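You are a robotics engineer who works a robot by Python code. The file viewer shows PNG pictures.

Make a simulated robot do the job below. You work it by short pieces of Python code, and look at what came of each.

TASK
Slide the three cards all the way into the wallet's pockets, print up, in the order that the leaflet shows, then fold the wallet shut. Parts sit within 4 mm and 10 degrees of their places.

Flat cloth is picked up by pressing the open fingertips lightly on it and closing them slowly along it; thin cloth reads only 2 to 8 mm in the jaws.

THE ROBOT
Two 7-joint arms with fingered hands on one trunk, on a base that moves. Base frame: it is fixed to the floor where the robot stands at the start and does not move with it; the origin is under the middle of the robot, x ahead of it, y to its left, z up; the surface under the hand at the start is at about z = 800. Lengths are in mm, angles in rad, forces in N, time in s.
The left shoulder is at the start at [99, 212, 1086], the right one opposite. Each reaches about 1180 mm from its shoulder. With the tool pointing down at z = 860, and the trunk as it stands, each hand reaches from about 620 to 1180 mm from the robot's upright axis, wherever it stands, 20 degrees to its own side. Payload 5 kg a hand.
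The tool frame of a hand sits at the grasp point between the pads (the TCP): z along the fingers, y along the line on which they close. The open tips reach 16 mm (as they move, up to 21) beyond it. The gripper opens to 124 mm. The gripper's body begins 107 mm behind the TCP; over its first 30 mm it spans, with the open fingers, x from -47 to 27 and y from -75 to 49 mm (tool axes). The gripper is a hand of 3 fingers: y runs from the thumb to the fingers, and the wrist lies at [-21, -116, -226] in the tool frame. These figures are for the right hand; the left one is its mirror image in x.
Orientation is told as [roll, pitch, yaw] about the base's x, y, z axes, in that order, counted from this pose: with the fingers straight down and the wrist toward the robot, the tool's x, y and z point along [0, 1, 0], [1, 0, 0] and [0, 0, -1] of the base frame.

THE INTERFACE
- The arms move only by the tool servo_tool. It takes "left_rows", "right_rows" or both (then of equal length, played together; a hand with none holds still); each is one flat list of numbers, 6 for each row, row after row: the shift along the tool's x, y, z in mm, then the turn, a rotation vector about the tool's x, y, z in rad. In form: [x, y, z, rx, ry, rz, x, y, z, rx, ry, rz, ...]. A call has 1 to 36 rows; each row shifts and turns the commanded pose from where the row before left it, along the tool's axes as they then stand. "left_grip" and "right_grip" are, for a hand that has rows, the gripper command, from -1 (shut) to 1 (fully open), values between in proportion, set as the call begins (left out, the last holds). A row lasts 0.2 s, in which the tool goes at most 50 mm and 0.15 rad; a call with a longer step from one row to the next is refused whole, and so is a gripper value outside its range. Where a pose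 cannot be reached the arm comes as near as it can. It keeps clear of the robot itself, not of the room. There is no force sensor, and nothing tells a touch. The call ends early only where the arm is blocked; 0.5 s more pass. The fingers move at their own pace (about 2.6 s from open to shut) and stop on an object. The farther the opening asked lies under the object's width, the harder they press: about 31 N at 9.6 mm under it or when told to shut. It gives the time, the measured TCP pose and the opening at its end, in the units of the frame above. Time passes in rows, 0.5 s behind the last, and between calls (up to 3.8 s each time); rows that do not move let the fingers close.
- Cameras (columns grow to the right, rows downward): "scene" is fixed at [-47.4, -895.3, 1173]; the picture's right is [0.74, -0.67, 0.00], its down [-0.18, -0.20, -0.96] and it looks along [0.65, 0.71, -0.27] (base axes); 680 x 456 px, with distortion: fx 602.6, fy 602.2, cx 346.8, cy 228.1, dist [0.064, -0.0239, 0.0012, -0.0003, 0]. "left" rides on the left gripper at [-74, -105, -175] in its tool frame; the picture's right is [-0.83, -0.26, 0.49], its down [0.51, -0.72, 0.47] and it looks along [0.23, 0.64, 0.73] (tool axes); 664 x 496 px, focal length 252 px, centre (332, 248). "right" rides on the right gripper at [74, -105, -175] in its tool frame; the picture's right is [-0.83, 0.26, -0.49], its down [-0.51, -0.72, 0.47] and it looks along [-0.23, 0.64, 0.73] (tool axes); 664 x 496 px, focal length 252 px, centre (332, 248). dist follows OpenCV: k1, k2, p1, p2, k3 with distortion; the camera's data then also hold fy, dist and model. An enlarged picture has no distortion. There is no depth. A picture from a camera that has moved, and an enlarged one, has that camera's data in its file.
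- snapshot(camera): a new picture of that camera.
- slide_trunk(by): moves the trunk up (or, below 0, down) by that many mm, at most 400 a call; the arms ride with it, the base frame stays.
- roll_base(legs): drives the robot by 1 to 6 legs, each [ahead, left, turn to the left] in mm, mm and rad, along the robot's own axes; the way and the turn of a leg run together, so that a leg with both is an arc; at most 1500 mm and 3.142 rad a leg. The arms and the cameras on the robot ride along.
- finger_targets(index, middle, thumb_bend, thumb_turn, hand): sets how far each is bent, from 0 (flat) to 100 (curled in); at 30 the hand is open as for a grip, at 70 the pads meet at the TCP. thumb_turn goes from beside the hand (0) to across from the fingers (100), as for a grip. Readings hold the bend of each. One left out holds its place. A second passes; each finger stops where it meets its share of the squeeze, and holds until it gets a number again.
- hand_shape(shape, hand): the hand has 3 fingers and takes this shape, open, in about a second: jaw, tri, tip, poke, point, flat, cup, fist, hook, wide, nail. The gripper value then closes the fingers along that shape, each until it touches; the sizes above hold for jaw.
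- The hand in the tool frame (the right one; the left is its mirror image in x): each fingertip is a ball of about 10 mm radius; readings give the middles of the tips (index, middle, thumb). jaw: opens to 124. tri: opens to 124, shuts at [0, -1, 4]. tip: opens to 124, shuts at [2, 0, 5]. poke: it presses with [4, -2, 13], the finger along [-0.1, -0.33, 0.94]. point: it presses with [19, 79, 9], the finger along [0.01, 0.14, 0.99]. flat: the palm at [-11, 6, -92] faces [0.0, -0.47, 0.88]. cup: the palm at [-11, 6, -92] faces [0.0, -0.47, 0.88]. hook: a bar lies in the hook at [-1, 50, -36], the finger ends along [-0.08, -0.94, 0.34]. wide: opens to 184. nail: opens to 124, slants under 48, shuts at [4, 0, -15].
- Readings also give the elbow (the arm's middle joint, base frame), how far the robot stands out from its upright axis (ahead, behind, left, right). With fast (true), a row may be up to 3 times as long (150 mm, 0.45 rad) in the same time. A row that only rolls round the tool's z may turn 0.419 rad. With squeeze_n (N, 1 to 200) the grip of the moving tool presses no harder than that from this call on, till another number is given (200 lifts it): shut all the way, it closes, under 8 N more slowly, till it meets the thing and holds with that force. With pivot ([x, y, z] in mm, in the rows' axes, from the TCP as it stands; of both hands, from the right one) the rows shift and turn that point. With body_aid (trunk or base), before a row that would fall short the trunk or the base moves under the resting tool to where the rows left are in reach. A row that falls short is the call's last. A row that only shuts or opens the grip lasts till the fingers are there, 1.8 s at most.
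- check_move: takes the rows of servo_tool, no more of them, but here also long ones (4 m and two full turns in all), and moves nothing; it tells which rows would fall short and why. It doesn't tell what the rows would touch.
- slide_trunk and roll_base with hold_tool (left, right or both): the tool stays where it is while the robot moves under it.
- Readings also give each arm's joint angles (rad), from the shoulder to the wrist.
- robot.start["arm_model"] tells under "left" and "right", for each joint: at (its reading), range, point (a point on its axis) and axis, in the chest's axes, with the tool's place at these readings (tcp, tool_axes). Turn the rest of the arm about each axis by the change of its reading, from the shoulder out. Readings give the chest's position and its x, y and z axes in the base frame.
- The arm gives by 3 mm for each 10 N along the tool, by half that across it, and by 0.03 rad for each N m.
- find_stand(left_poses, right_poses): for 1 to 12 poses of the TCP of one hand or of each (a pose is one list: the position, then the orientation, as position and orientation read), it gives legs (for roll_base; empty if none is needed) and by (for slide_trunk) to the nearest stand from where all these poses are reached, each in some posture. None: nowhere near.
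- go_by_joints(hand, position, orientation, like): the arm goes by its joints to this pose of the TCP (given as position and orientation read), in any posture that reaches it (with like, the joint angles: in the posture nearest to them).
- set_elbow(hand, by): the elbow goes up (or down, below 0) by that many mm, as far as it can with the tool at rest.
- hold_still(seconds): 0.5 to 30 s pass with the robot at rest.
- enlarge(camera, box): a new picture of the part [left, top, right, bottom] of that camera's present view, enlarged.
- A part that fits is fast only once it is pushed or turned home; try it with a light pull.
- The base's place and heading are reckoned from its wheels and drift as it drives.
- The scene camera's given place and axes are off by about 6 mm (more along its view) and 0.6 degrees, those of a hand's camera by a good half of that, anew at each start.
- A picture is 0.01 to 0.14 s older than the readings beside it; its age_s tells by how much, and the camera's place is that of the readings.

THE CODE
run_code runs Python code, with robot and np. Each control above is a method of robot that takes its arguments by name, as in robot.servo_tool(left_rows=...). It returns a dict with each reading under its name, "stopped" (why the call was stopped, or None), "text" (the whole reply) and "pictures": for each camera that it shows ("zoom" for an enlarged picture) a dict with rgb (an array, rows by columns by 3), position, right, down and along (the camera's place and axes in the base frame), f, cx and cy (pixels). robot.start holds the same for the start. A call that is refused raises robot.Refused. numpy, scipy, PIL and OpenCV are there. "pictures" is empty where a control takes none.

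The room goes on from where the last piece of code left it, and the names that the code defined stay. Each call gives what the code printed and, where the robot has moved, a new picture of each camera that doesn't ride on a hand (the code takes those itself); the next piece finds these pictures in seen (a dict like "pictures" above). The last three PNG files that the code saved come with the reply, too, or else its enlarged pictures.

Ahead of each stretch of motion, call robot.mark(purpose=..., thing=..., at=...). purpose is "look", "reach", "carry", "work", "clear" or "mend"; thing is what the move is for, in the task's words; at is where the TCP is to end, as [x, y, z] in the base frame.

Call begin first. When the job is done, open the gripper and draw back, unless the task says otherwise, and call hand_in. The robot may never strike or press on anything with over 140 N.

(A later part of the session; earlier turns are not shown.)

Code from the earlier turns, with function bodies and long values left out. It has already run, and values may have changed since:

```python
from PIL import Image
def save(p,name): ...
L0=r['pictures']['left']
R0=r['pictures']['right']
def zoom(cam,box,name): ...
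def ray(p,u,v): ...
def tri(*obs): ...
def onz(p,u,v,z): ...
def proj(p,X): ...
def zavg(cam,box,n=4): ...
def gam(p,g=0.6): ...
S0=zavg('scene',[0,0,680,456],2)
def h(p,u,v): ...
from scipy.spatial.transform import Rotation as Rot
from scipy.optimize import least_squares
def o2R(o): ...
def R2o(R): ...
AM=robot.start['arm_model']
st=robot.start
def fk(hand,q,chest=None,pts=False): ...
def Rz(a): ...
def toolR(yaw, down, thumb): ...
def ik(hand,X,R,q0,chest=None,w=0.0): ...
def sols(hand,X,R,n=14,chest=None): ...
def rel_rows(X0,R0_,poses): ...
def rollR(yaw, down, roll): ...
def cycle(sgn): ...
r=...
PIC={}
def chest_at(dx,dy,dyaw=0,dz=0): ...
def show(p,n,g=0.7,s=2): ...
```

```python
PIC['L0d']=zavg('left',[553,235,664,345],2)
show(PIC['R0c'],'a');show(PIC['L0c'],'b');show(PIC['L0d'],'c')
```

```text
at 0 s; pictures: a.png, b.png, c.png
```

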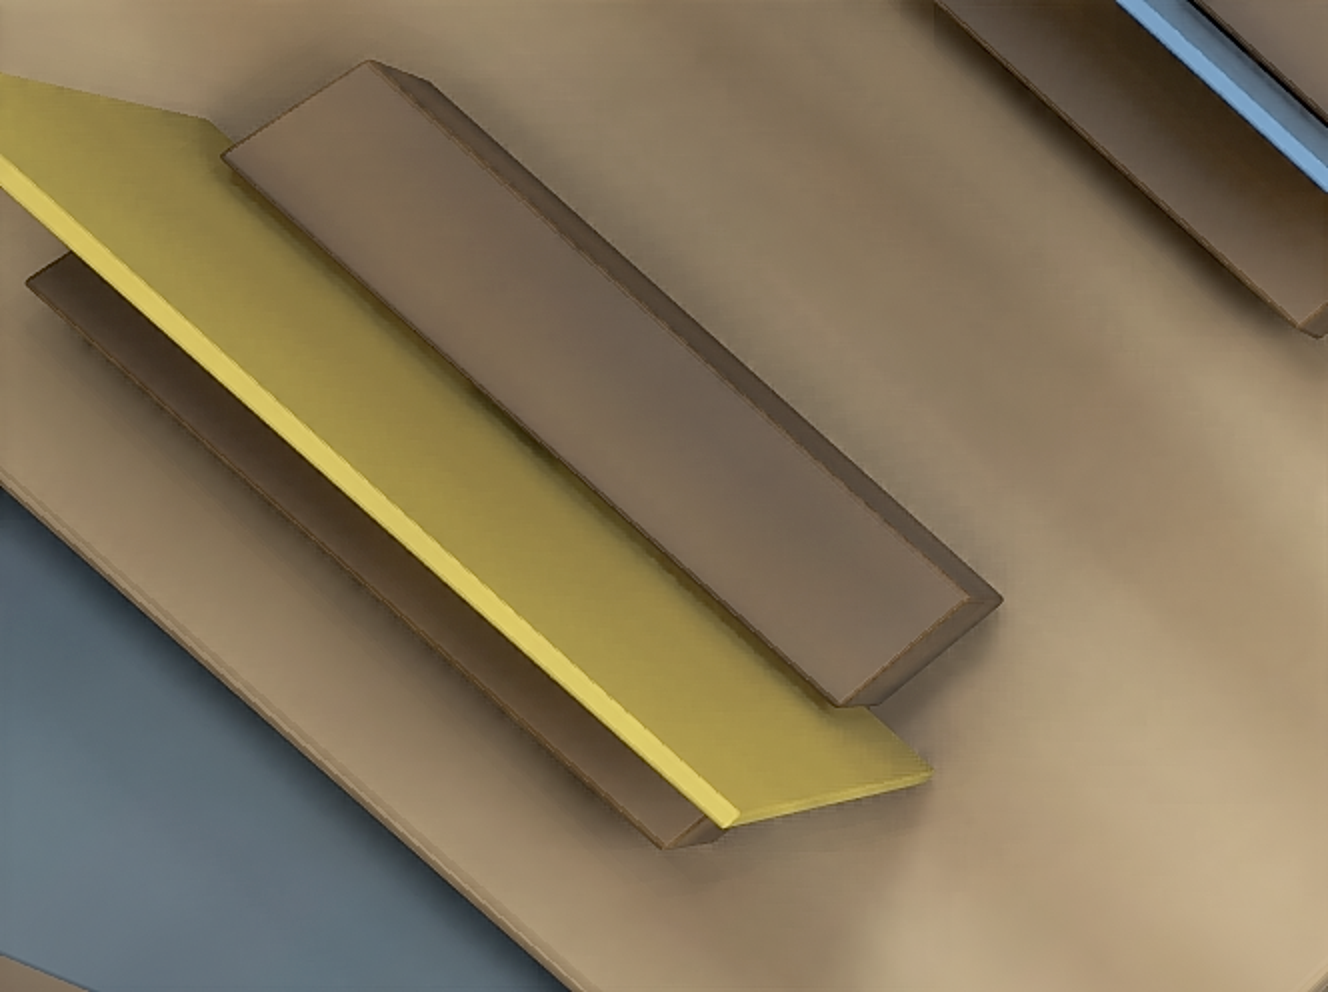

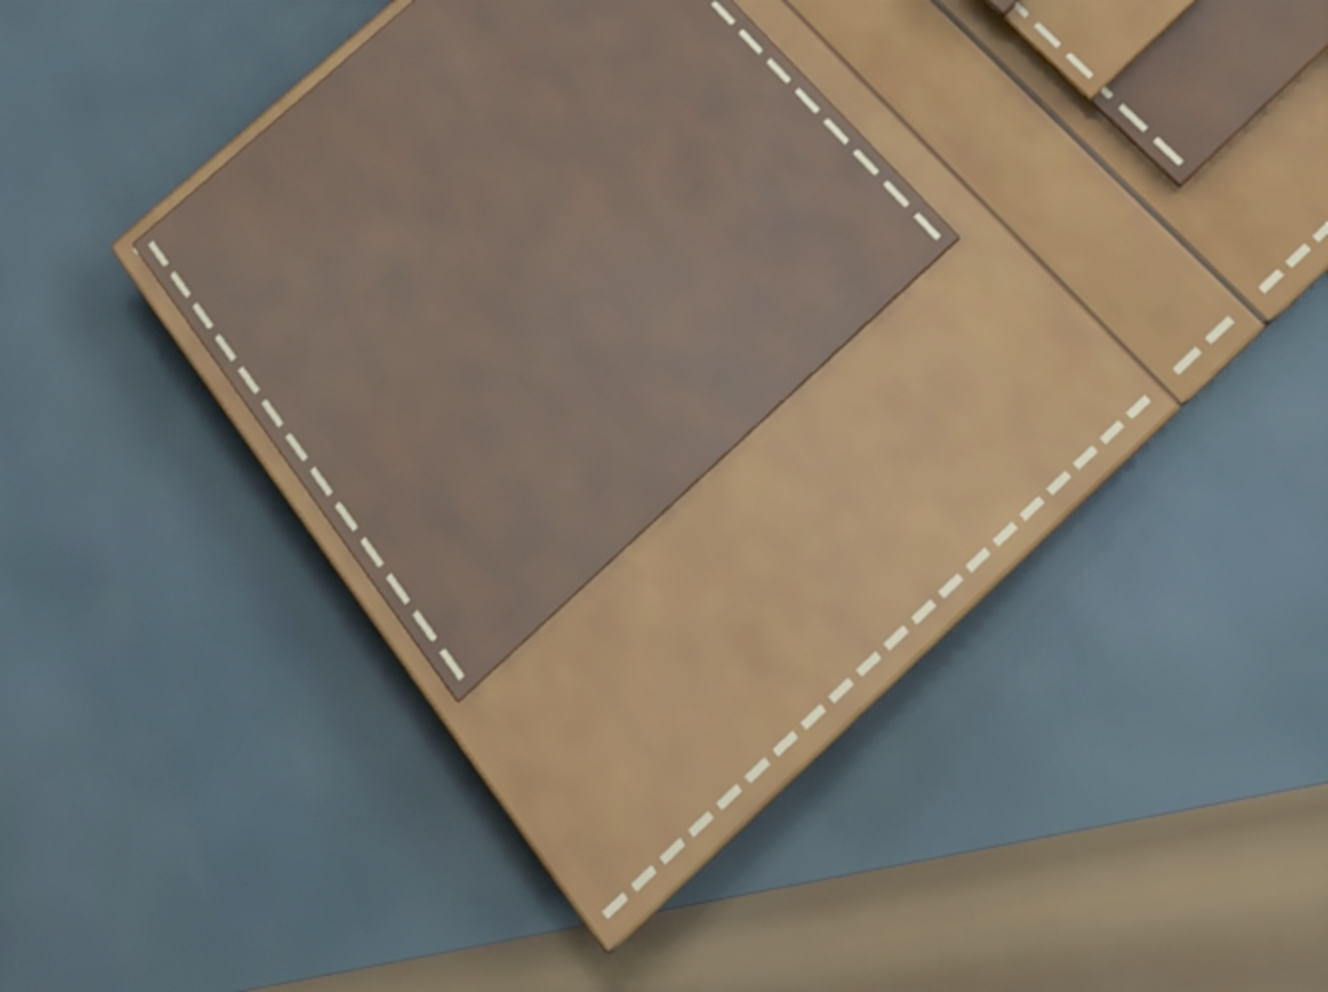

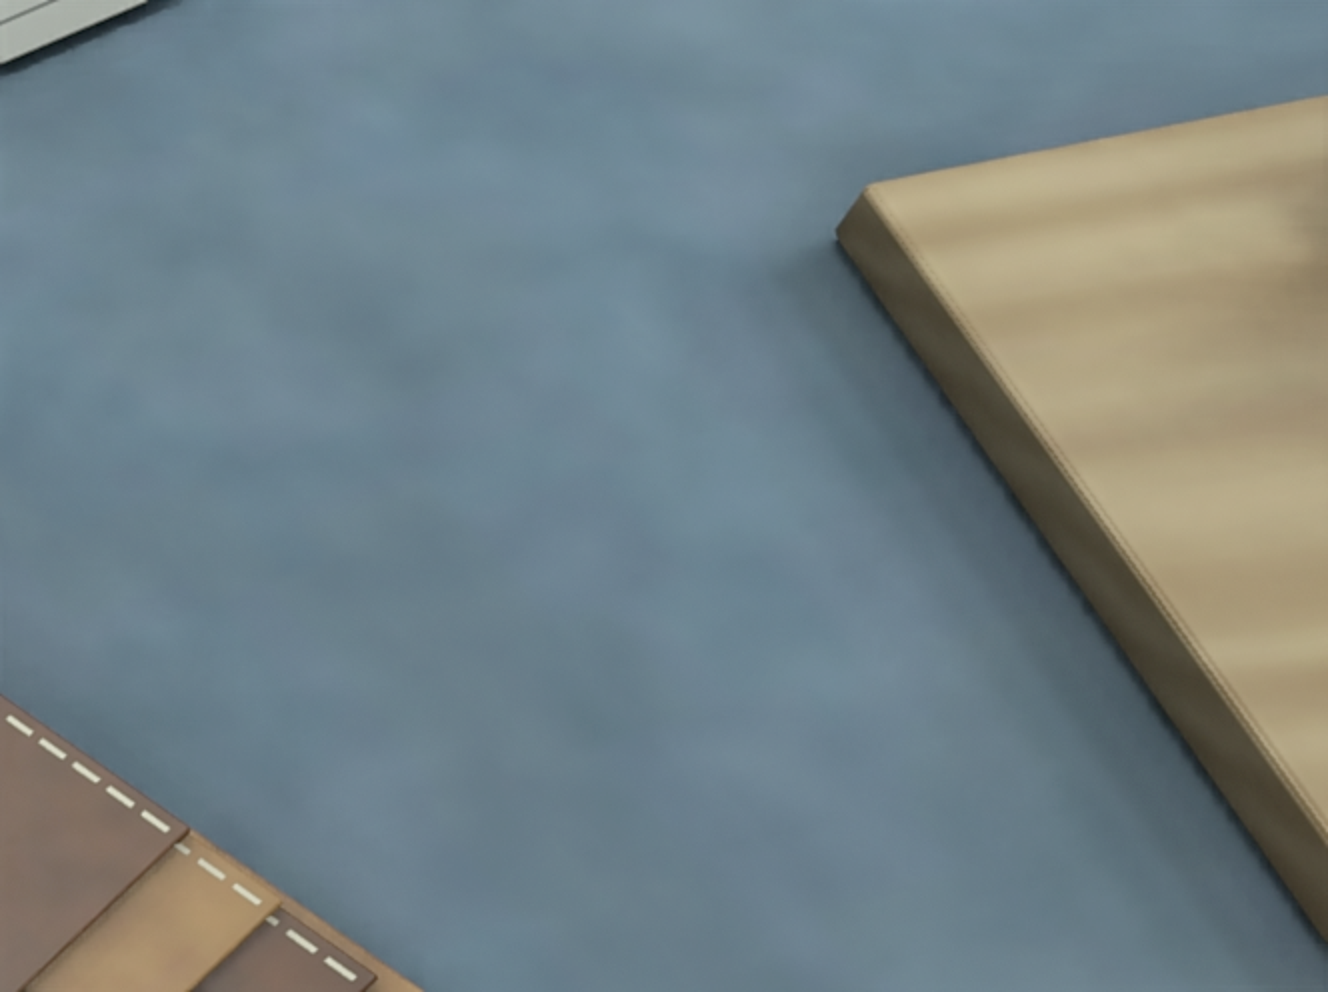

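```python
PIC['S0']=S0;PIC['L0']=L0;PIC['R0']=R0
for k,p in PIC.items(): p['cam']={'S':'scene','L':'left','R':'right'}[k[0]]; p['ep']=0; p['grp']=k[:2]
OBS=[]
def ob(k,s=2,sig=1.5,**kw):
    for n,(u,v) in kw.items(): OBS.append((k,n,u/s,v/s,sig/s))
ob('L0a',sig=2,t_fR=(271,57),t_nR=(716,371),t_nL=(101,956),m_nR=(837,467),l_nR=(963,565),b_nR=(1146,673))
ob('L0b',sig=2,t_fL=(167,129),t_nL=(553,492),m_nL=(662,601),l_nL=(772,711),b_nL=(883,885),cp_nR=(493,779),s_fL=(49,251))
ob('L0c',sig=2,c_f=(112,245),c_n=(609,950),cp_nL=(459,700),cp_nR=(958,238),s_nL=(1181,404),b_nL=(1266,324),l_nL=(1180,183))
ob('L0d',sig=3,r_fL=(870,184))
ob('S0w',sig=2,t_fL=(884,334),t_fR=(1306,406),t_nR=(1137,477),t_nL=(703,401),m_nR=(1093,520),m_nL=(657,439),l_nR=(1047,559),l_nL=(611,477),b_nR=(1008,608),b_nL=(532,515),s_nL=(462,503),c_n=(26,296),c_f=(381,185),cp_nL=(147,262),cp_nR=(538,443),b_fR=(1326,467),r_nL=(988,687))
ob('S0c',sig=2,yTL=(321,193),yTR=(526,344),yBR=(541,702),bTL=(617,157),bTR=(838,303),bBR=(849,656),gTL=(903,124),gTR=(1140,265),gBR=(1147,611),
   k1L=(286,468),k1R=(447,606),k2R=(589,586),k3L=(583,428),k3R=(759,561),k4R=(894,543),k5L=(868,390),k5R=(1057,518),k6R=(1188,498),r_nR=(495,817),r_nL=(128,484),t_fR=(446,203))
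ob('R0a',sig=2,gTL=(389,168),gTR=(1044,773),gBR=(1058,861),k5L=(409,413),k5R=(906,868),k6R=(1097,711))
ob('R0b',sig=2,bTL=(428,116),bTR=(1174,794),bBR=(1259,831),k3L=(501,359),k3R=(1062,864),k4R=(1296,666))
ob('R0c',sig=2,yTR=(733,821),yBR=(930,775),k1L=(26,284),k1R=(664,848),k2R=(968,600))
ob('R0',sig=2,r_nR=(160,929),r_fL=(222,547),A_TR=(472,96),B_TL=(662,624),B_BL=(349,970),mat_fR=(452,556))
ob('L0',sig=2,A_TR=(988,31),mat_fR=(1311,354),mat_nL=(744,970))
ob('S0',sig=2,A_TR=(836,237),B_TL=(832,274),B_BL=(679,630),mat_nL=(342,461))
SAMEZ=[['t_fL','t_fR','t_nL','t_nR'],['m_nL','m_nR'],['l_nL','l_nR'],['b_nL','b_nR','b_fR'],['k1L','k1R','k2R','k3L','k3R','k4R','k5L','k5R','k6R'],['r_nR','r_nL','r_fL'],['yTL','yTR','bTL','bTR','gTL','gTR'],['yBR','bBR','gBR'],['mat_fR','mat_nL']]
TOBS=[] # (picture key, 3D point in reading frame, u,v,sig)
CAL={'scene':np.zeros(6),'left':np.zeros(6),'right':np.zeros(6),'ep0':np.zeros(3)}
GRP={}
def corr(p,cal=None,grp=None):
    cal=cal or CAL; grp=GRP if grp is None else grp
    c=cal[p['cam']]; A=np.array([p['right'],p['down'],p['along']],float).T
    U,_,Vt=np.linalg.svd(A);A=U@Vt
    pos=np.array(p['position'],float)+A@c[:3]; A=A@Rot.from_rotvec(c[3:]/1000).as_matrix()
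    if p['cam']!='scene':
        g=grp.get(p.get('grp'))
        if g is not None: pos=pos+g[:3]; A=Rot.from_rotvec(g[3:]/1000).as_matrix()@A
        if p.get('ep',1)==0:
            e=cal['ep0'];Q=Rz(np.degrees(e[2]/1000));pos=Q@pos+[e[0],e[1],0];A=Q@A
    q=dict(p);q.update(position=pos,right=A[:,0],down=A[:,1],along=A[:,2]);return q
PT={}
def BA(ep_sig=1e-3,verbose=True):
    names=sorted({o[1] for o in OBS}); groups=sorted({PIC[o[0]]['grp'] for o in OBS if PIC[o[0]]['cam']!='scene'})
    for n in names:
        if n not in PT:
            oo=[(corr(PIC[k]),u,v) for k,m,u,v,s in OBS if m==n]
            PT[n]=tri(*oo)[0] if len({tuple(np.round(o[0]['position'])) for o in oo})>1 else onz(*oo[0],810)
    x0=np.r_[CAL['scene'],CAL['left'],CAL['right'],CAL['ep0'],np.concatenate([GRP.get(g,np.zeros(6)) for g in groups]),np.concatenate([PT[n] for n in names])]
    ng=21+6*len(groups); keys=sorted({o[0] for o in OBS}|{o[0] for o in TOBS})
    def unpack(x): return {'scene':x[:6],'left':x[6:12],'right':x[12:18],'ep0':x[18:21]},{g:x[21+6*i:27+6*i] for i,g in enumerate(groups)},{n:x[ng+3*i:ng+3*i+3] for i,n in enumerate(names)}
    P0={n:PT[n].copy() for n in names}
    def f(x):
        cal,grp,P=unpack(x);cp={k:corr(PIC[k],cal,grp) for k in keys};r=[]
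        for k,n,u,v,s in OBS: r+=list((proj(cp[k],P[n])-[u,v])/s)
        for k,X,u,v,s in TOBS: r+=list((proj(cp[k] if PIC[k]['cam']=='scene' else corr(PIC[k],cal,{}),X)-[u,v])/s)
        r+=list(cal['scene']/[5,5,10,10,10,10])+list(cal['left']/[3,3,6,6,6,6])+list(cal['right']/[3,3,6,6,6,6])+list(cal['ep0']/ep_sig)
        for g in groups: r+=list(grp[g]/[.4,.4,.4,1,1,1])
        for G in SAMEZ:
            z=np.array([P[n][2] for n in G if n in P]); r+=list((z-z.mean())/0.15)
        for n in names: r+=list((P[n]-P0[n])/300)
        return np.array(r)
    s=least_squares(f,x0,loss='soft_l1',f_scale=2,max_nfev=25)
    cal,grp,P=unpack(s.x);CAL.update(cal);GRP.update(grp);PT.update(P)
    e=np.linalg.norm(s.fun[:2*len(OBS)].reshape(-1,2),axis=1)
    if verbose:
        print('rms',np.sqrt((e**2).mean()),[(OBS[i][0],OBS[i][1],round(e[i],1)) for i in np.argsort(-e)[:8]]);print(CAL)
        if TOBS: print('tips',s.fun[2*len(OBS):2*len(OBS)+2*len(TOBS)])
BA()
for n in PT: print(n,PT[n])
d=lambda a,b: np.linalg.norm(PT[a]-PT[b])
print('card w',d('gTL','gTR'),d('bTL','bTR'),d('yTL','yTR'),'h',d('gTR','gBR'),d('bTR','bBR'),d('yTR','yBR'))
print('pocket w',d('t_nL','t_nR'),d('m_nL','m_nR'),d('l_nL','l_nR'),d('t_fL','t_fR'),'base',d('b_nL','b_nR'),d('b_nR','b_fR'))
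```

```text
rms 14.72477704375516 [('S0c', 'yTL', np.float64(133.3)), ('S0w', 'b_fR', np.float64(37.3)), ('S0w', 'b_nR', np.float64(5.8)), ('S0w', 'b_nL', np.float64(4.6)), ('R0', 'r_nR', np.float64(3.6)), ('S0c', 'r_nR', np.float64(3.4)), ('R0', 'r_fL', np.float64(3.2)), ('S0', 'mat_nL', np.float64(2.7))]
{'scene': array([ 2.62,  4.67, -3.46,  4.14, -2.99, -0.34]), 'left': array([4.39, 2.98, 8.24, 0.07, 1.12, 2.33]), 'right': array([-0.02, -0.25,  2.09, -4.2 ,  1.  ,  3.15]), 'ep0': array([ 0., -0., -0.])}
A_TR [ 930.46  -53.05 1057.27]
B_BL [ 529.79 -254.66  793.34]
B_TL [ 679.31 -270.28 1056.25]
bBR [ 604.11 -143.72  807.13]
bTL [628.3  -61.4  861.05]
bTR [ 602.71 -143.39  861.11]
b_fR [683.12  48.84 794.67]
b_nL [592.84 160.5  794.39]
b_nR [624.43  61.54 794.37]
c_f [648.79 301.91 815.71]
c_n [557.14 272.47 816.43]
cp_nL [584.8  278.04 816.72]
cp_nR [612.87 189.96 795.37]
gBR [ 650.16 -158.26  807.1 ]
gTL [674.38 -75.91 860.98]
gTR [ 648.84 -157.73  861.03]
k1L [570.73 -51.69 820.75]
k1R [ 550.06 -118.3   820.78]
k2R [ 570.64 -124.95  820.78]
k3L [616.95 -66.06 820.71]
k3R [ 596.22 -132.98  820.76]
k4R [ 616.85 -139.1   820.68]
k5L [663.01 -80.59 820.66]
k5R [ 642.3  -147.35  820.7 ]
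k6R [ 662.76 -153.83  820.72]
l_nL [609.69 160.39 796.28]
l_nR [638.8   68.85 796.29]
m_nL [621.95 164.13 799.89]
m_nR [651.16  72.8  799.85]
mat_fR [ 777.68 -176.34  797.38]
mat_nL [568.85 377.85 796.95]
r_fL [703.72 -51.14 808.41]
r_nL [569.38 -11.51 808.49]
r_nR [ 525.28 -160.15  808.23]
s_fL [675.84 203.7  809.89]
s_nL [587.99 175.62 792.45]
t_fL [684.18 184.01 803.7 ]
t_fR [713.2   92.61 803.72]
t_nL [634.61 167.76 803.76]
t_nR [663.56  76.77 803.78]
yBR [ 558.15 -129.16  807.18]
yTL [683.05  87.6  860.89]
yTR [ 556.6  -129.03  861.14]
card w 85.71110249301589 85.88862023355655 250.83974399587726 h 53.95065161168294 53.99277998637168 53.97818664103041
pocket w 95.4870361232213 95.89467985052592 96.05472445366415 95.89409322308511 base 103.8746471807434 60.05067716351955
at 0 s; pictures: none, as the robot has not moved
```

```python
def first(n): 
    k,m,u,v,s=[o for o in OBS if o[1]==n][0]; return corr(PIC[k]),u,v
PT['yTL']=onz(*first('yTL'),861);PT['b_fR']=onz(*first('b_fR'),792.6);PT['s_fL']=onz(*first('s_fL'),792.6)
SAMEZ[3]+=['s_fL','s_nL']
BA()
for n in PT: print(n,PT[n])
print('card w',d('gTL','gTR'),d('bTL','bTR'),d('yTL','yTR'),'h',d('gTR','gBR'),d('bTR','bBR'),d('yTR','yBR'))
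print('pocket w',d('t_nL','t_nR'),d('m_nL','m_nR'),d('l_nL','l_nR'),d('t_fL','t_fR'),'base',d('b_nL','b_nR'),d('b_nR','b_fR'))
```

```text
rms 0.45606505182959656 [('S0w', 't_nL', np.float64(1.2)), ('S0', 'mat_nL', np.float64(1.1)), ('S0w', 't_fL', np.float64(1.1)), ('R0', 'r_fL', np.float64(1.1)), ('L0a', 't_nL', np.float64(1.0)), ('L0c', 'b_nL', np.float64(1.0)), ('S0w', 'b_nL', np.float64(1.0)), ('S0', 'B_TL', np.float64(0.9))]
{'scene': array([ 1.02,  0.98,  3.19,  8.88, -4.35, -4.42]), 'left': array([ 0.43,  1.25,  3.64, -0.62, -2.81,  2.86]), 'right': array([ 1.22, -0.7 , -5.23, -1.71,  1.94,  2.46]), 'ep0': array([-0.,  0., -0.])}
A_TR [ 929.19  -49.92 1063.53]
B_BL [ 527.61 -253.6   802.89]
B_TL [ 675.07 -268.6  1064.16]
bBR [ 601.   -143.56  817.52]
bTL [624.59 -62.03 871.08]
bTR [ 599.43 -143.23  871.1 ]
b_fR [715.86  94.96 801.19]
b_nL [592.9  163.42 801.21]
b_nR [624.58  64.78 801.17]
c_f [648.17 304.09 824.8 ]
c_n [557.1  274.73 824.88]
cp_nL [584.62 280.3  825.35]
cp_nR [612.76 192.75 804.2 ]
gBR [ 646.65 -157.81  817.52]
gTL [670.25 -76.23 871.05]
gTR [ 645.14 -157.3   871.06]
k1L [567.72 -52.57 831.01]
k1R [ 547.39 -118.55  831.01]
k2R [ 567.77 -125.07  831.02]
k3L [613.51 -66.64 831.  ]
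k3R [ 593.12 -132.95  831.02]
k4R [ 613.56 -138.95  830.97]
k5L [659.17 -80.87 830.98]
k5R [ 638.79 -147.03  831.01]
k6R [ 659.08 -153.39  831.05]
l_nL [609.66 163.35 805.06]
l_nR [638.77  72.45 805.08]
m_nL [621.82 167.08 808.73]
m_nR [651.03  76.39 808.7 ]
mat_fR [ 778.7  -174.82  799.57]
mat_nL [568.2  381.75 799.57]
r_fL [703.54 -47.11 816.07]
r_nL [571.55  -5.4  816.06]
r_nR [ 524.83 -157.61  816.05]
s_fL [678.6  207.79 801.19]
s_nL [588.06 178.45 801.18]
t_fL [683.61 186.94 812.81]
t_fR [712.63  96.18 812.84]
t_nL [634.37 170.69 812.82]
t_nR [663.31  80.37 812.84]
yBR [ 555.46 -129.28  817.53]
yTL [578.58 -48.13 871.08]
yTR [ 553.78 -129.15  871.1 ]
card w 84.86474536528277 85.0142692136601 84.73094907218116 h 53.563665072282625 53.606506254234596 53.59602879788174
pocket w 94.84310572129134 95.28098619947862 95.44425692462873 95.29669009309909 base 103.60430591953417 96.14017989170458
at 0 s; pictures: none, as the robot has not moved
```

```python
def bestq(hand,X,R,q0,chest):
    rg=np.array(AM[hand]['range'])
    def f(q):
        x,r=fk(hand,q,chest); m=np.minimum(q-rg[:,0],rg[:,1]-q)
        return np.r_[(x-X)/10,Rot.from_matrix(r@R.T).as_rotvec()*30,0.3*np.exp(-m/0.15)]
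    s=least_squares(f,q0,max_nfev=80);q=s.x
    return np.min(np.minimum(q-rg[:,0],rg[:,1]-q)),q,fk(hand,q,chest,True)[2][3]
for dx,dy,yw in [(-230,-150,0),(-300,-150,0),(-350,-150,0),(-280,-150,-10),(-280,-220,0),(-280,-200,-8)]:
  ch=chest_at(dx,dy,yw);print(dx,dy,yw)
  for name,X,R,q0 in [('green R',[658,-117,860],toolR(-17,50,'R'),[1.3,0,-.5,1.7,-.5,-1.8,1.7]),('yel R',[566,-88,860],toolR(-17,50,'R'),[1.3,0,-.5,1.7,-.5,-1.8,1.7]),('yel pre',[530,-77,910],toolR(-17,50,'R'),[1.3,0,-.5,1.7,-.5,-1.8,1.7]),('wal L',[585,100,810],toolR(18,48,'L'),[1.4,.8,-.8,2,.9,-.9,-.5])]:
    m,q,e=bestq('left',np.array(X),R,np.array(q0,float),ch);print('   ',name,'%.2f'%m,q,e.round())
print(robot.check_move(right_rows=[0,0,-70,0,0,0])['text'])
```

```text
-230 -150 0
    green R 0.24 [ 1.28 -0.13 -0.4   1.73 -0.6  -1.76  1.64] [180. -13. 729.]
    yel R 0.20 [ 1.1  -0.18 -0.36  2.01 -0.73 -1.81  1.48] [112. -36. 684.]
    yel pre 0.13 [ 1.12 -0.25 -0.32  2.12 -0.81 -1.87  1.33] [115. -68. 695.]
    wal L 0.54 [ 1.66  1.08 -1.11  1.97  0.99 -0.76 -0.55] [ 96. 469. 969.]
-300 -150 0
    green R 0.30 [ 1.42 -0.06 -0.46  1.52 -0.46 -1.71  1.77] [160.  19. 773.]
    yel R 0.24 [ 1.22 -0.13 -0.35  1.83 -0.63 -1.76  1.57] [ 91. -11. 712.]
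    yel pre 0.18 [ 1.22 -0.2  -0.3   1.94 -0.71 -1.83  1.42] [ 89. -44. 718.]
    wal L 0.74 [ 1.69  0.96 -1.09  1.78  1.07 -0.77 -0.69] [ 70. 436. 954.]
-350 -150 0
    green R 0.35 [ 1.55  0.02 -0.58  1.35 -0.31 -1.66  1.9 ] [148.  50. 819.]
    yel R 0.28 [ 1.31 -0.08 -0.38  1.68 -0.55 -1.73  1.65] [ 75.   9. 738.]
    yel pre 0.21 [ 1.3  -0.16 -0.3   1.81 -0.63 -1.79  1.49] [ 70. -24. 739.]
    wal L 0.89 [ 1.72  0.87 -1.07  1.62  1.13 -0.77 -0.8 ] [ 51. 409. 948.]
-280 -150 -10
    green R 0.31 [ 1.28 -0.06 -0.18  1.72 -0.64 -1.7   1.58] [162. -49. 729.]
    yel R 0.25 [ 1.13 -0.12 -0.13  1.99 -0.73 -1.75  1.43] [ 98. -65. 687.]
    yel pre 0.19 [ 1.16 -0.19 -0.09  2.1  -0.8  -1.82  1.28] [101. -98. 699.]
    wal L 0.59 [ 1.54  1.26 -1.    1.92  1.05 -0.69 -0.58] [ 82. 454. 994.]
-280 -220 0
    green R 0.32 [ 1.33 -0.03 -0.33  1.66 -0.49 -1.69  1.63] [154. -36. 744.]
    yel R 0.27 [ 1.16 -0.1  -0.24  1.94 -0.6  -1.74  1.45] [ 90. -63. 694.]
    yel pre 0.20 [ 1.18 -0.18 -0.18  2.05 -0.67 -1.81  1.3 ] [ 95. -97. 704.]
    wal L 0.73 [ 1.63  1.08 -1.03  1.79  1.2  -0.72 -0.83] [ 44. 399. 965.]
-280 -200 -8
    green R 0.33 [ 1.27 -0.04 -0.15  1.74 -0.59 -1.68  1.53] [157. -70. 725.]
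    yel R 0.27 [ 1.12 -0.1  -0.09  2.01 -0.67 -1.73  1.38] [ 95. -88. 684.]
    yel pre 0.21 [ 1.16 -0.17 -0.05  2.12 -0.74 -1.8   1.23] [ 102. -123.  697.]
    wal L 0.64 [ 1.49  1.26 -0.93  1.87  1.17 -0.67 -0.74] [ 55. 419. 990.]
every row is in reach
right fingertips at the last pose, as now bent (base frame): [[765.0, -263.0, 1117.0], [766.0, -288.0, 1116.0], [622.0, -272.0, 1119.0]]
at 0 s; pictures: scene
```

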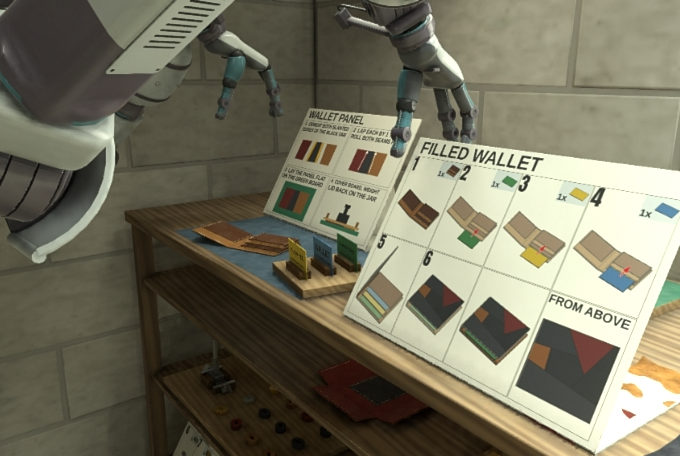

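```python
CUR=dict(robot.start)
LOG=[]
def upd(r):
    CUR.update({k:v for k,v in r.items() if k not in('pictures',)}); LOG.append({k:v for k,v in r.items() if k not in('pictures',)})
    if r.get('stopped'): print('STOPPED',r['stopped'])
    return r
def pose(hand='left'): return np.array(CUR[hand+'_position'],float),o2R(CUR[hand+'_orientation'])
def tips(hand='left'):
    X,R=pose(hand); return X+np.array(CUR[hand+'_fingertips'])@R.T
def rep(hand='left'):
    for k in ('position','orientation','width','fingertips','bend','joint angles','elbow'): print(k,CUR[hand+'_'+k],end='; ')
    print('t',CUR['time_s'],CUR['stands out'],CUR['chest position'],CUR['robot x, y, heading'])
robot.mark(purpose='reach',thing='the green card (right hand up off the leaflet, for the drive)',at=[694,-272,1117])
r=upd(robot.servo_tool(right_rows=[0,0,-15,0,0,0, 0,0,-33,0,0,0, 0,0,-17,0,0,0])); rep('right')
if not r['stopped'] and CUR['right_position'][2]>1110:
    robot.mark(purpose='reach',thing='the green card (stand from which rack and wallet are in reach)',at=[399,99,1073])
    r=upd(robot.roll_base(legs=[[-300,-150,0]])); print(r['text'])
```

```text
position [692.7, -272.0, 1115.6]; orientation [0.001, 0.001, 0.0]; width 123.5; fingertips [[8.1, 70.7, 3.4], [-15.4, 72.3, 5.5], [0.0, -72.6, 1.8]]; bend [30.0, 30.0, 30.0, 97.0]; joint angles [0.274, 2.244, 0.641, 2.025, 1.707, -1.012, 0.925]; elbow [235.3, -569.4, 1374.2]; t 1.1 [796.0, 297.0, 629.0, 669.0] [84.2, 0.7, 1098.3] [-0.1, -2.6, -0.001]
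time_s: 3.5
left_position: [402.8, 102.9, 1071.1]
left_orientation: [0.0, 0.001, 0.007]
left_width: 123.7
left_shape: jaw
left_bend: [30.0, 30.0, 30.0, 97.0]
left_fingertips: [[-8.7, 71.2, 3.9], [15.7, 71.7, 5.2], [-0.1, -71.6, 1.7]]
left_joint angles: [1.794, 0.771, -0.497, 2.07, 1.014, -2.011, 0.777]
left_elbow: [138.8, 382.8, 976.5]
right_position: [402.1, -418.2, 1114.9]
right_orientation: [-0.001, 0.003, 0.006]
right_width: 123.5
right_shape: jaw
right_bend: [30.0, 30.0, 30.0, 97.0]
right_fingertips: [[8.1, 70.7, 3.4], [-15.4, 72.3, 5.5], [0.0, -72.6, 1.8]]
right_joint angles: [0.274, 2.246, 0.641, 2.023, 1.709, -1.012, 0.923]
right_elbow: [-55.4, -723.7, 1371.9]
trunk travel left (down, up): [-275.0, 289.0]
robot x, y, heading: [-293.7, -151.7, 0.007]
stands out: [797.0, 296.0, 630.0, 668.0]
chest position: [-212.7, -151.6, 1099.6]
chest axes: [[0.8063, 0.0055, -0.5914], [-0.0072, 1.0, -0.0005], [0.5914, 0.0047, 0.8064]]
at 3 s; pictures: scene
```

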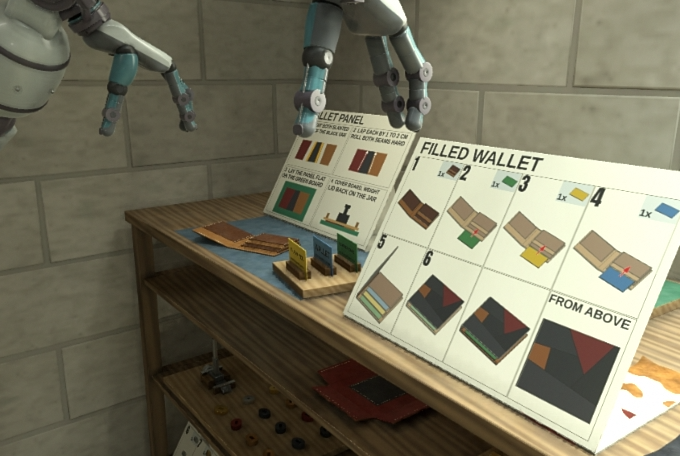

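```python
robot.mark(purpose='reach',thing='the green card',at=[658,-117,858])
r=upd(robot.hand_shape(shape='tip',hand='left')); rep()
def grab(key,cam,box=None,n=2,grp=None):
    if box is None:
        p=robot.snapshot(camera=cam)['pictures'][cam]; p=dict(p)
    else: p=zavg(cam,[float(b) for b in box],n)
    p['cam']=cam;p['ep']=1;p['grp']=grp or key[:2];p['state']=dict(CUR);PIC[key]=p;return p
grab('L1','left');grab('R1','right');grab('S1h','scene',[80,20,220,145])
show(PIC['L1'],'a',0.8);show(PIC['R1'],'b',0.8);show(PIC['S1h'],'c',0.7)
```

```text
position [399.9, 101.3, 1072.5]; orientation [0.0, -0.001, 0.007]; width 116.0; fingertips [[-0.7, 71.3, 3.2], [12.9, -3.6, -54.0], [-0.1, -71.6, 1.7]]; bend [31.0, 92.0, 30.0, 97.0]; joint angles [1.794, 0.771, -0.497, 2.07, 1.014, -2.011, 0.777]; elbow [136.2, 384.0, 972.2]; t 4.3 [790.0, 297.0, 629.0, 669.0] [-214.8, -151.7, 1098.7] [-295.2, -150.5, 0.007]
at 5 s; pictures: scene, a.png, b.png, c.png
```

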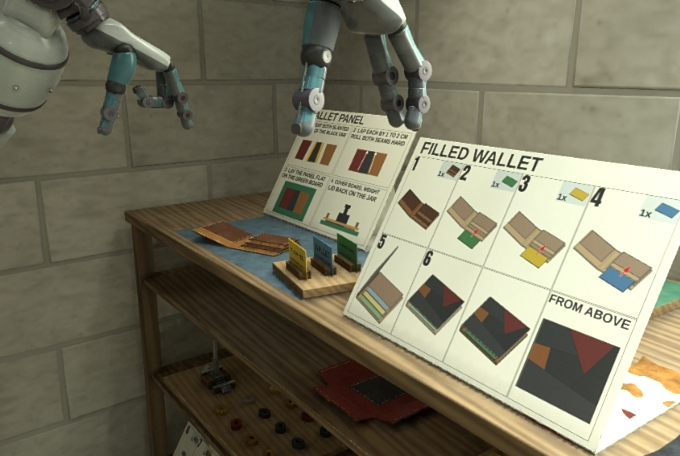

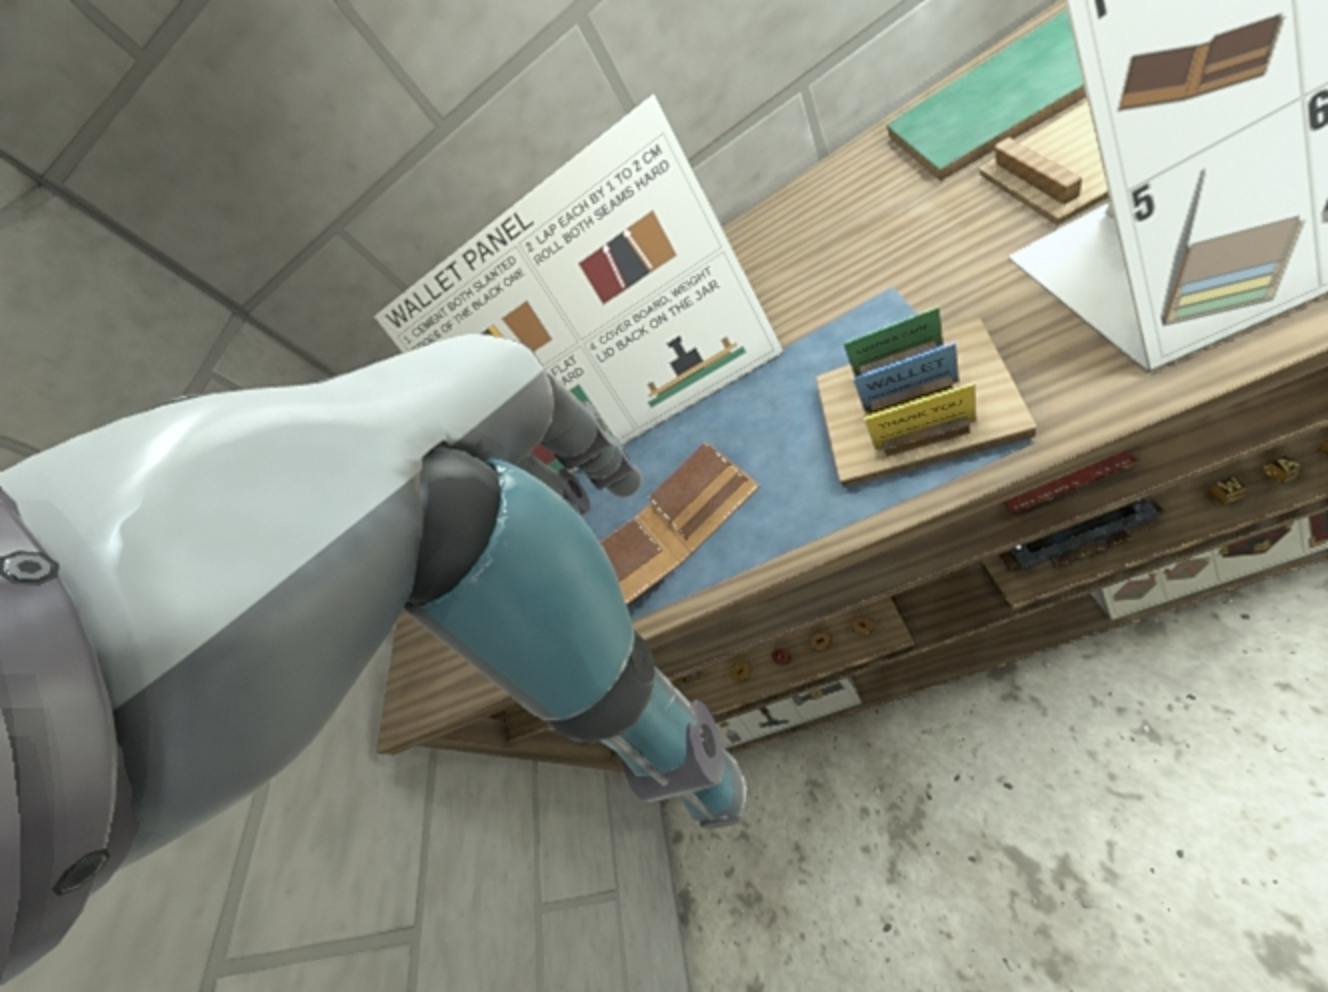

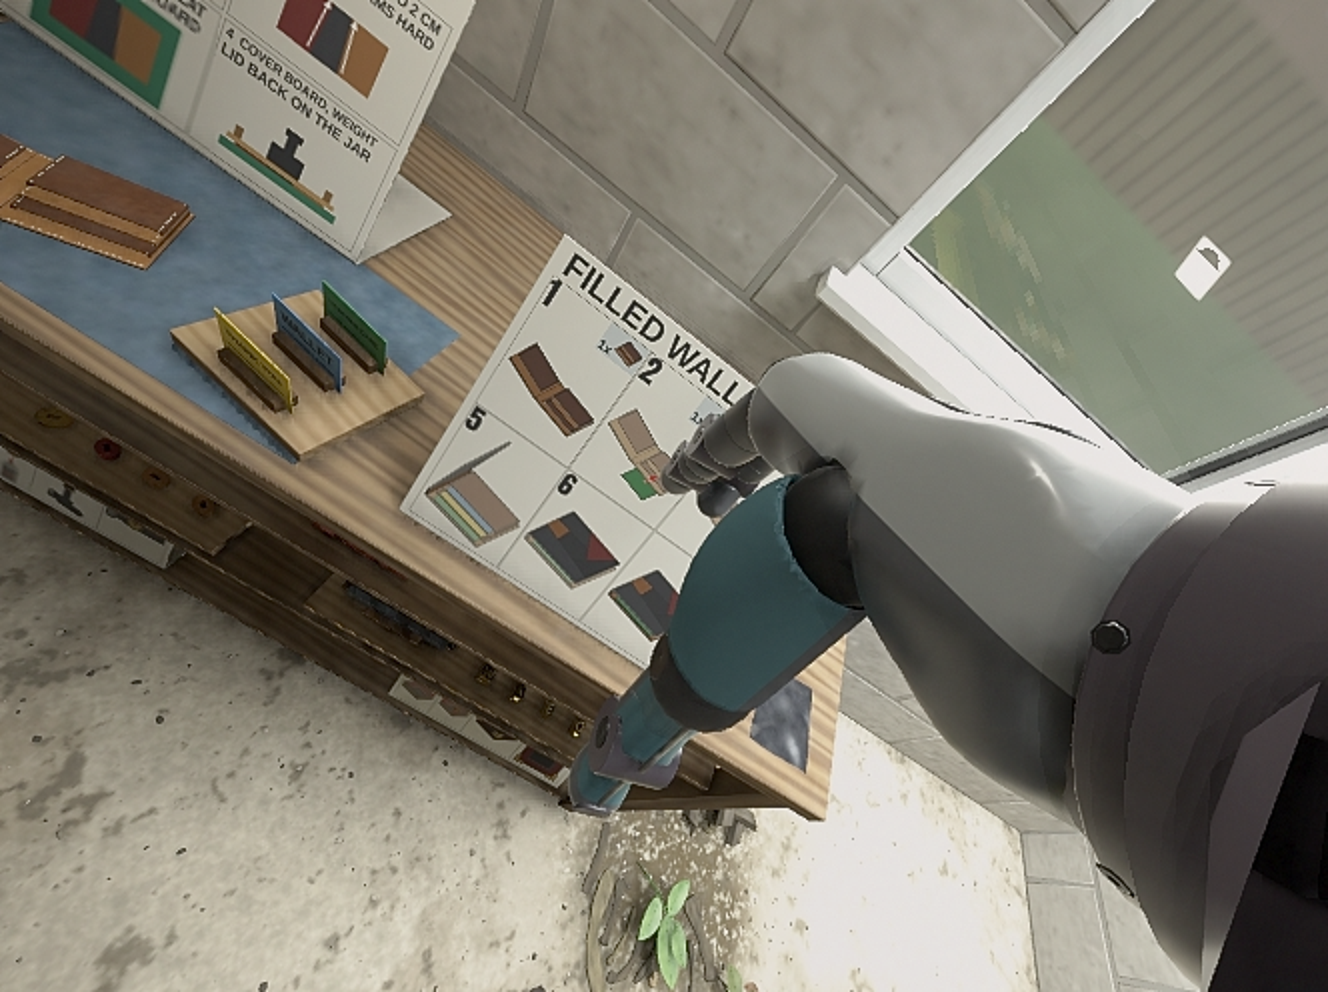

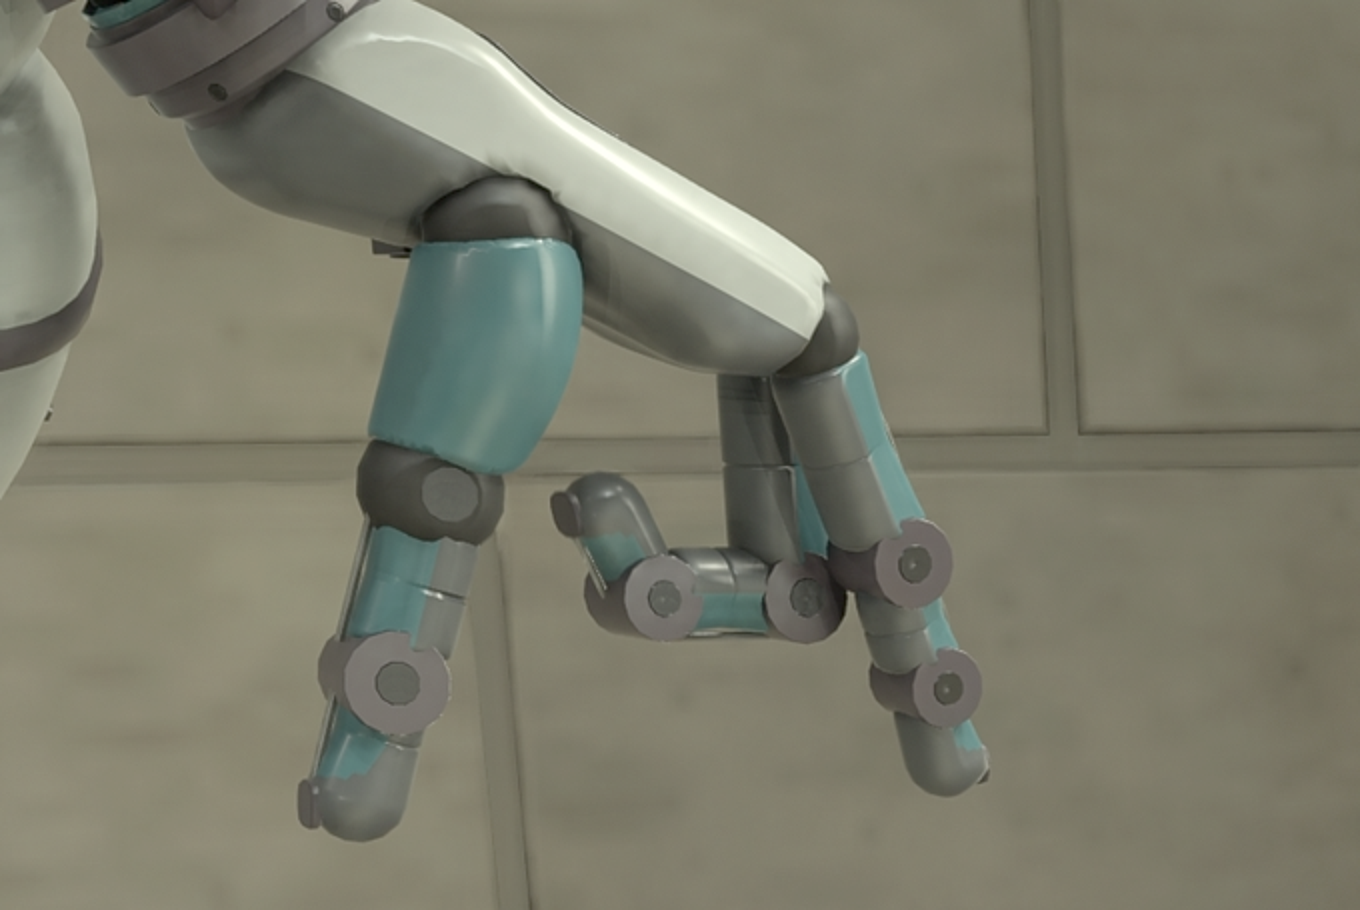

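```python
grab('L1c','left',[400,145,525,245]);grab('L1w','left',[295,210,406,293]);grab('R1c','right',[80,130,220,235])
show(PIC['L1c'],'a');show(PIC['L1w'],'b');show(PIC['R1c'],'c')
```

```text
at 7 s; pictures: a.png, b.png, c.png
```

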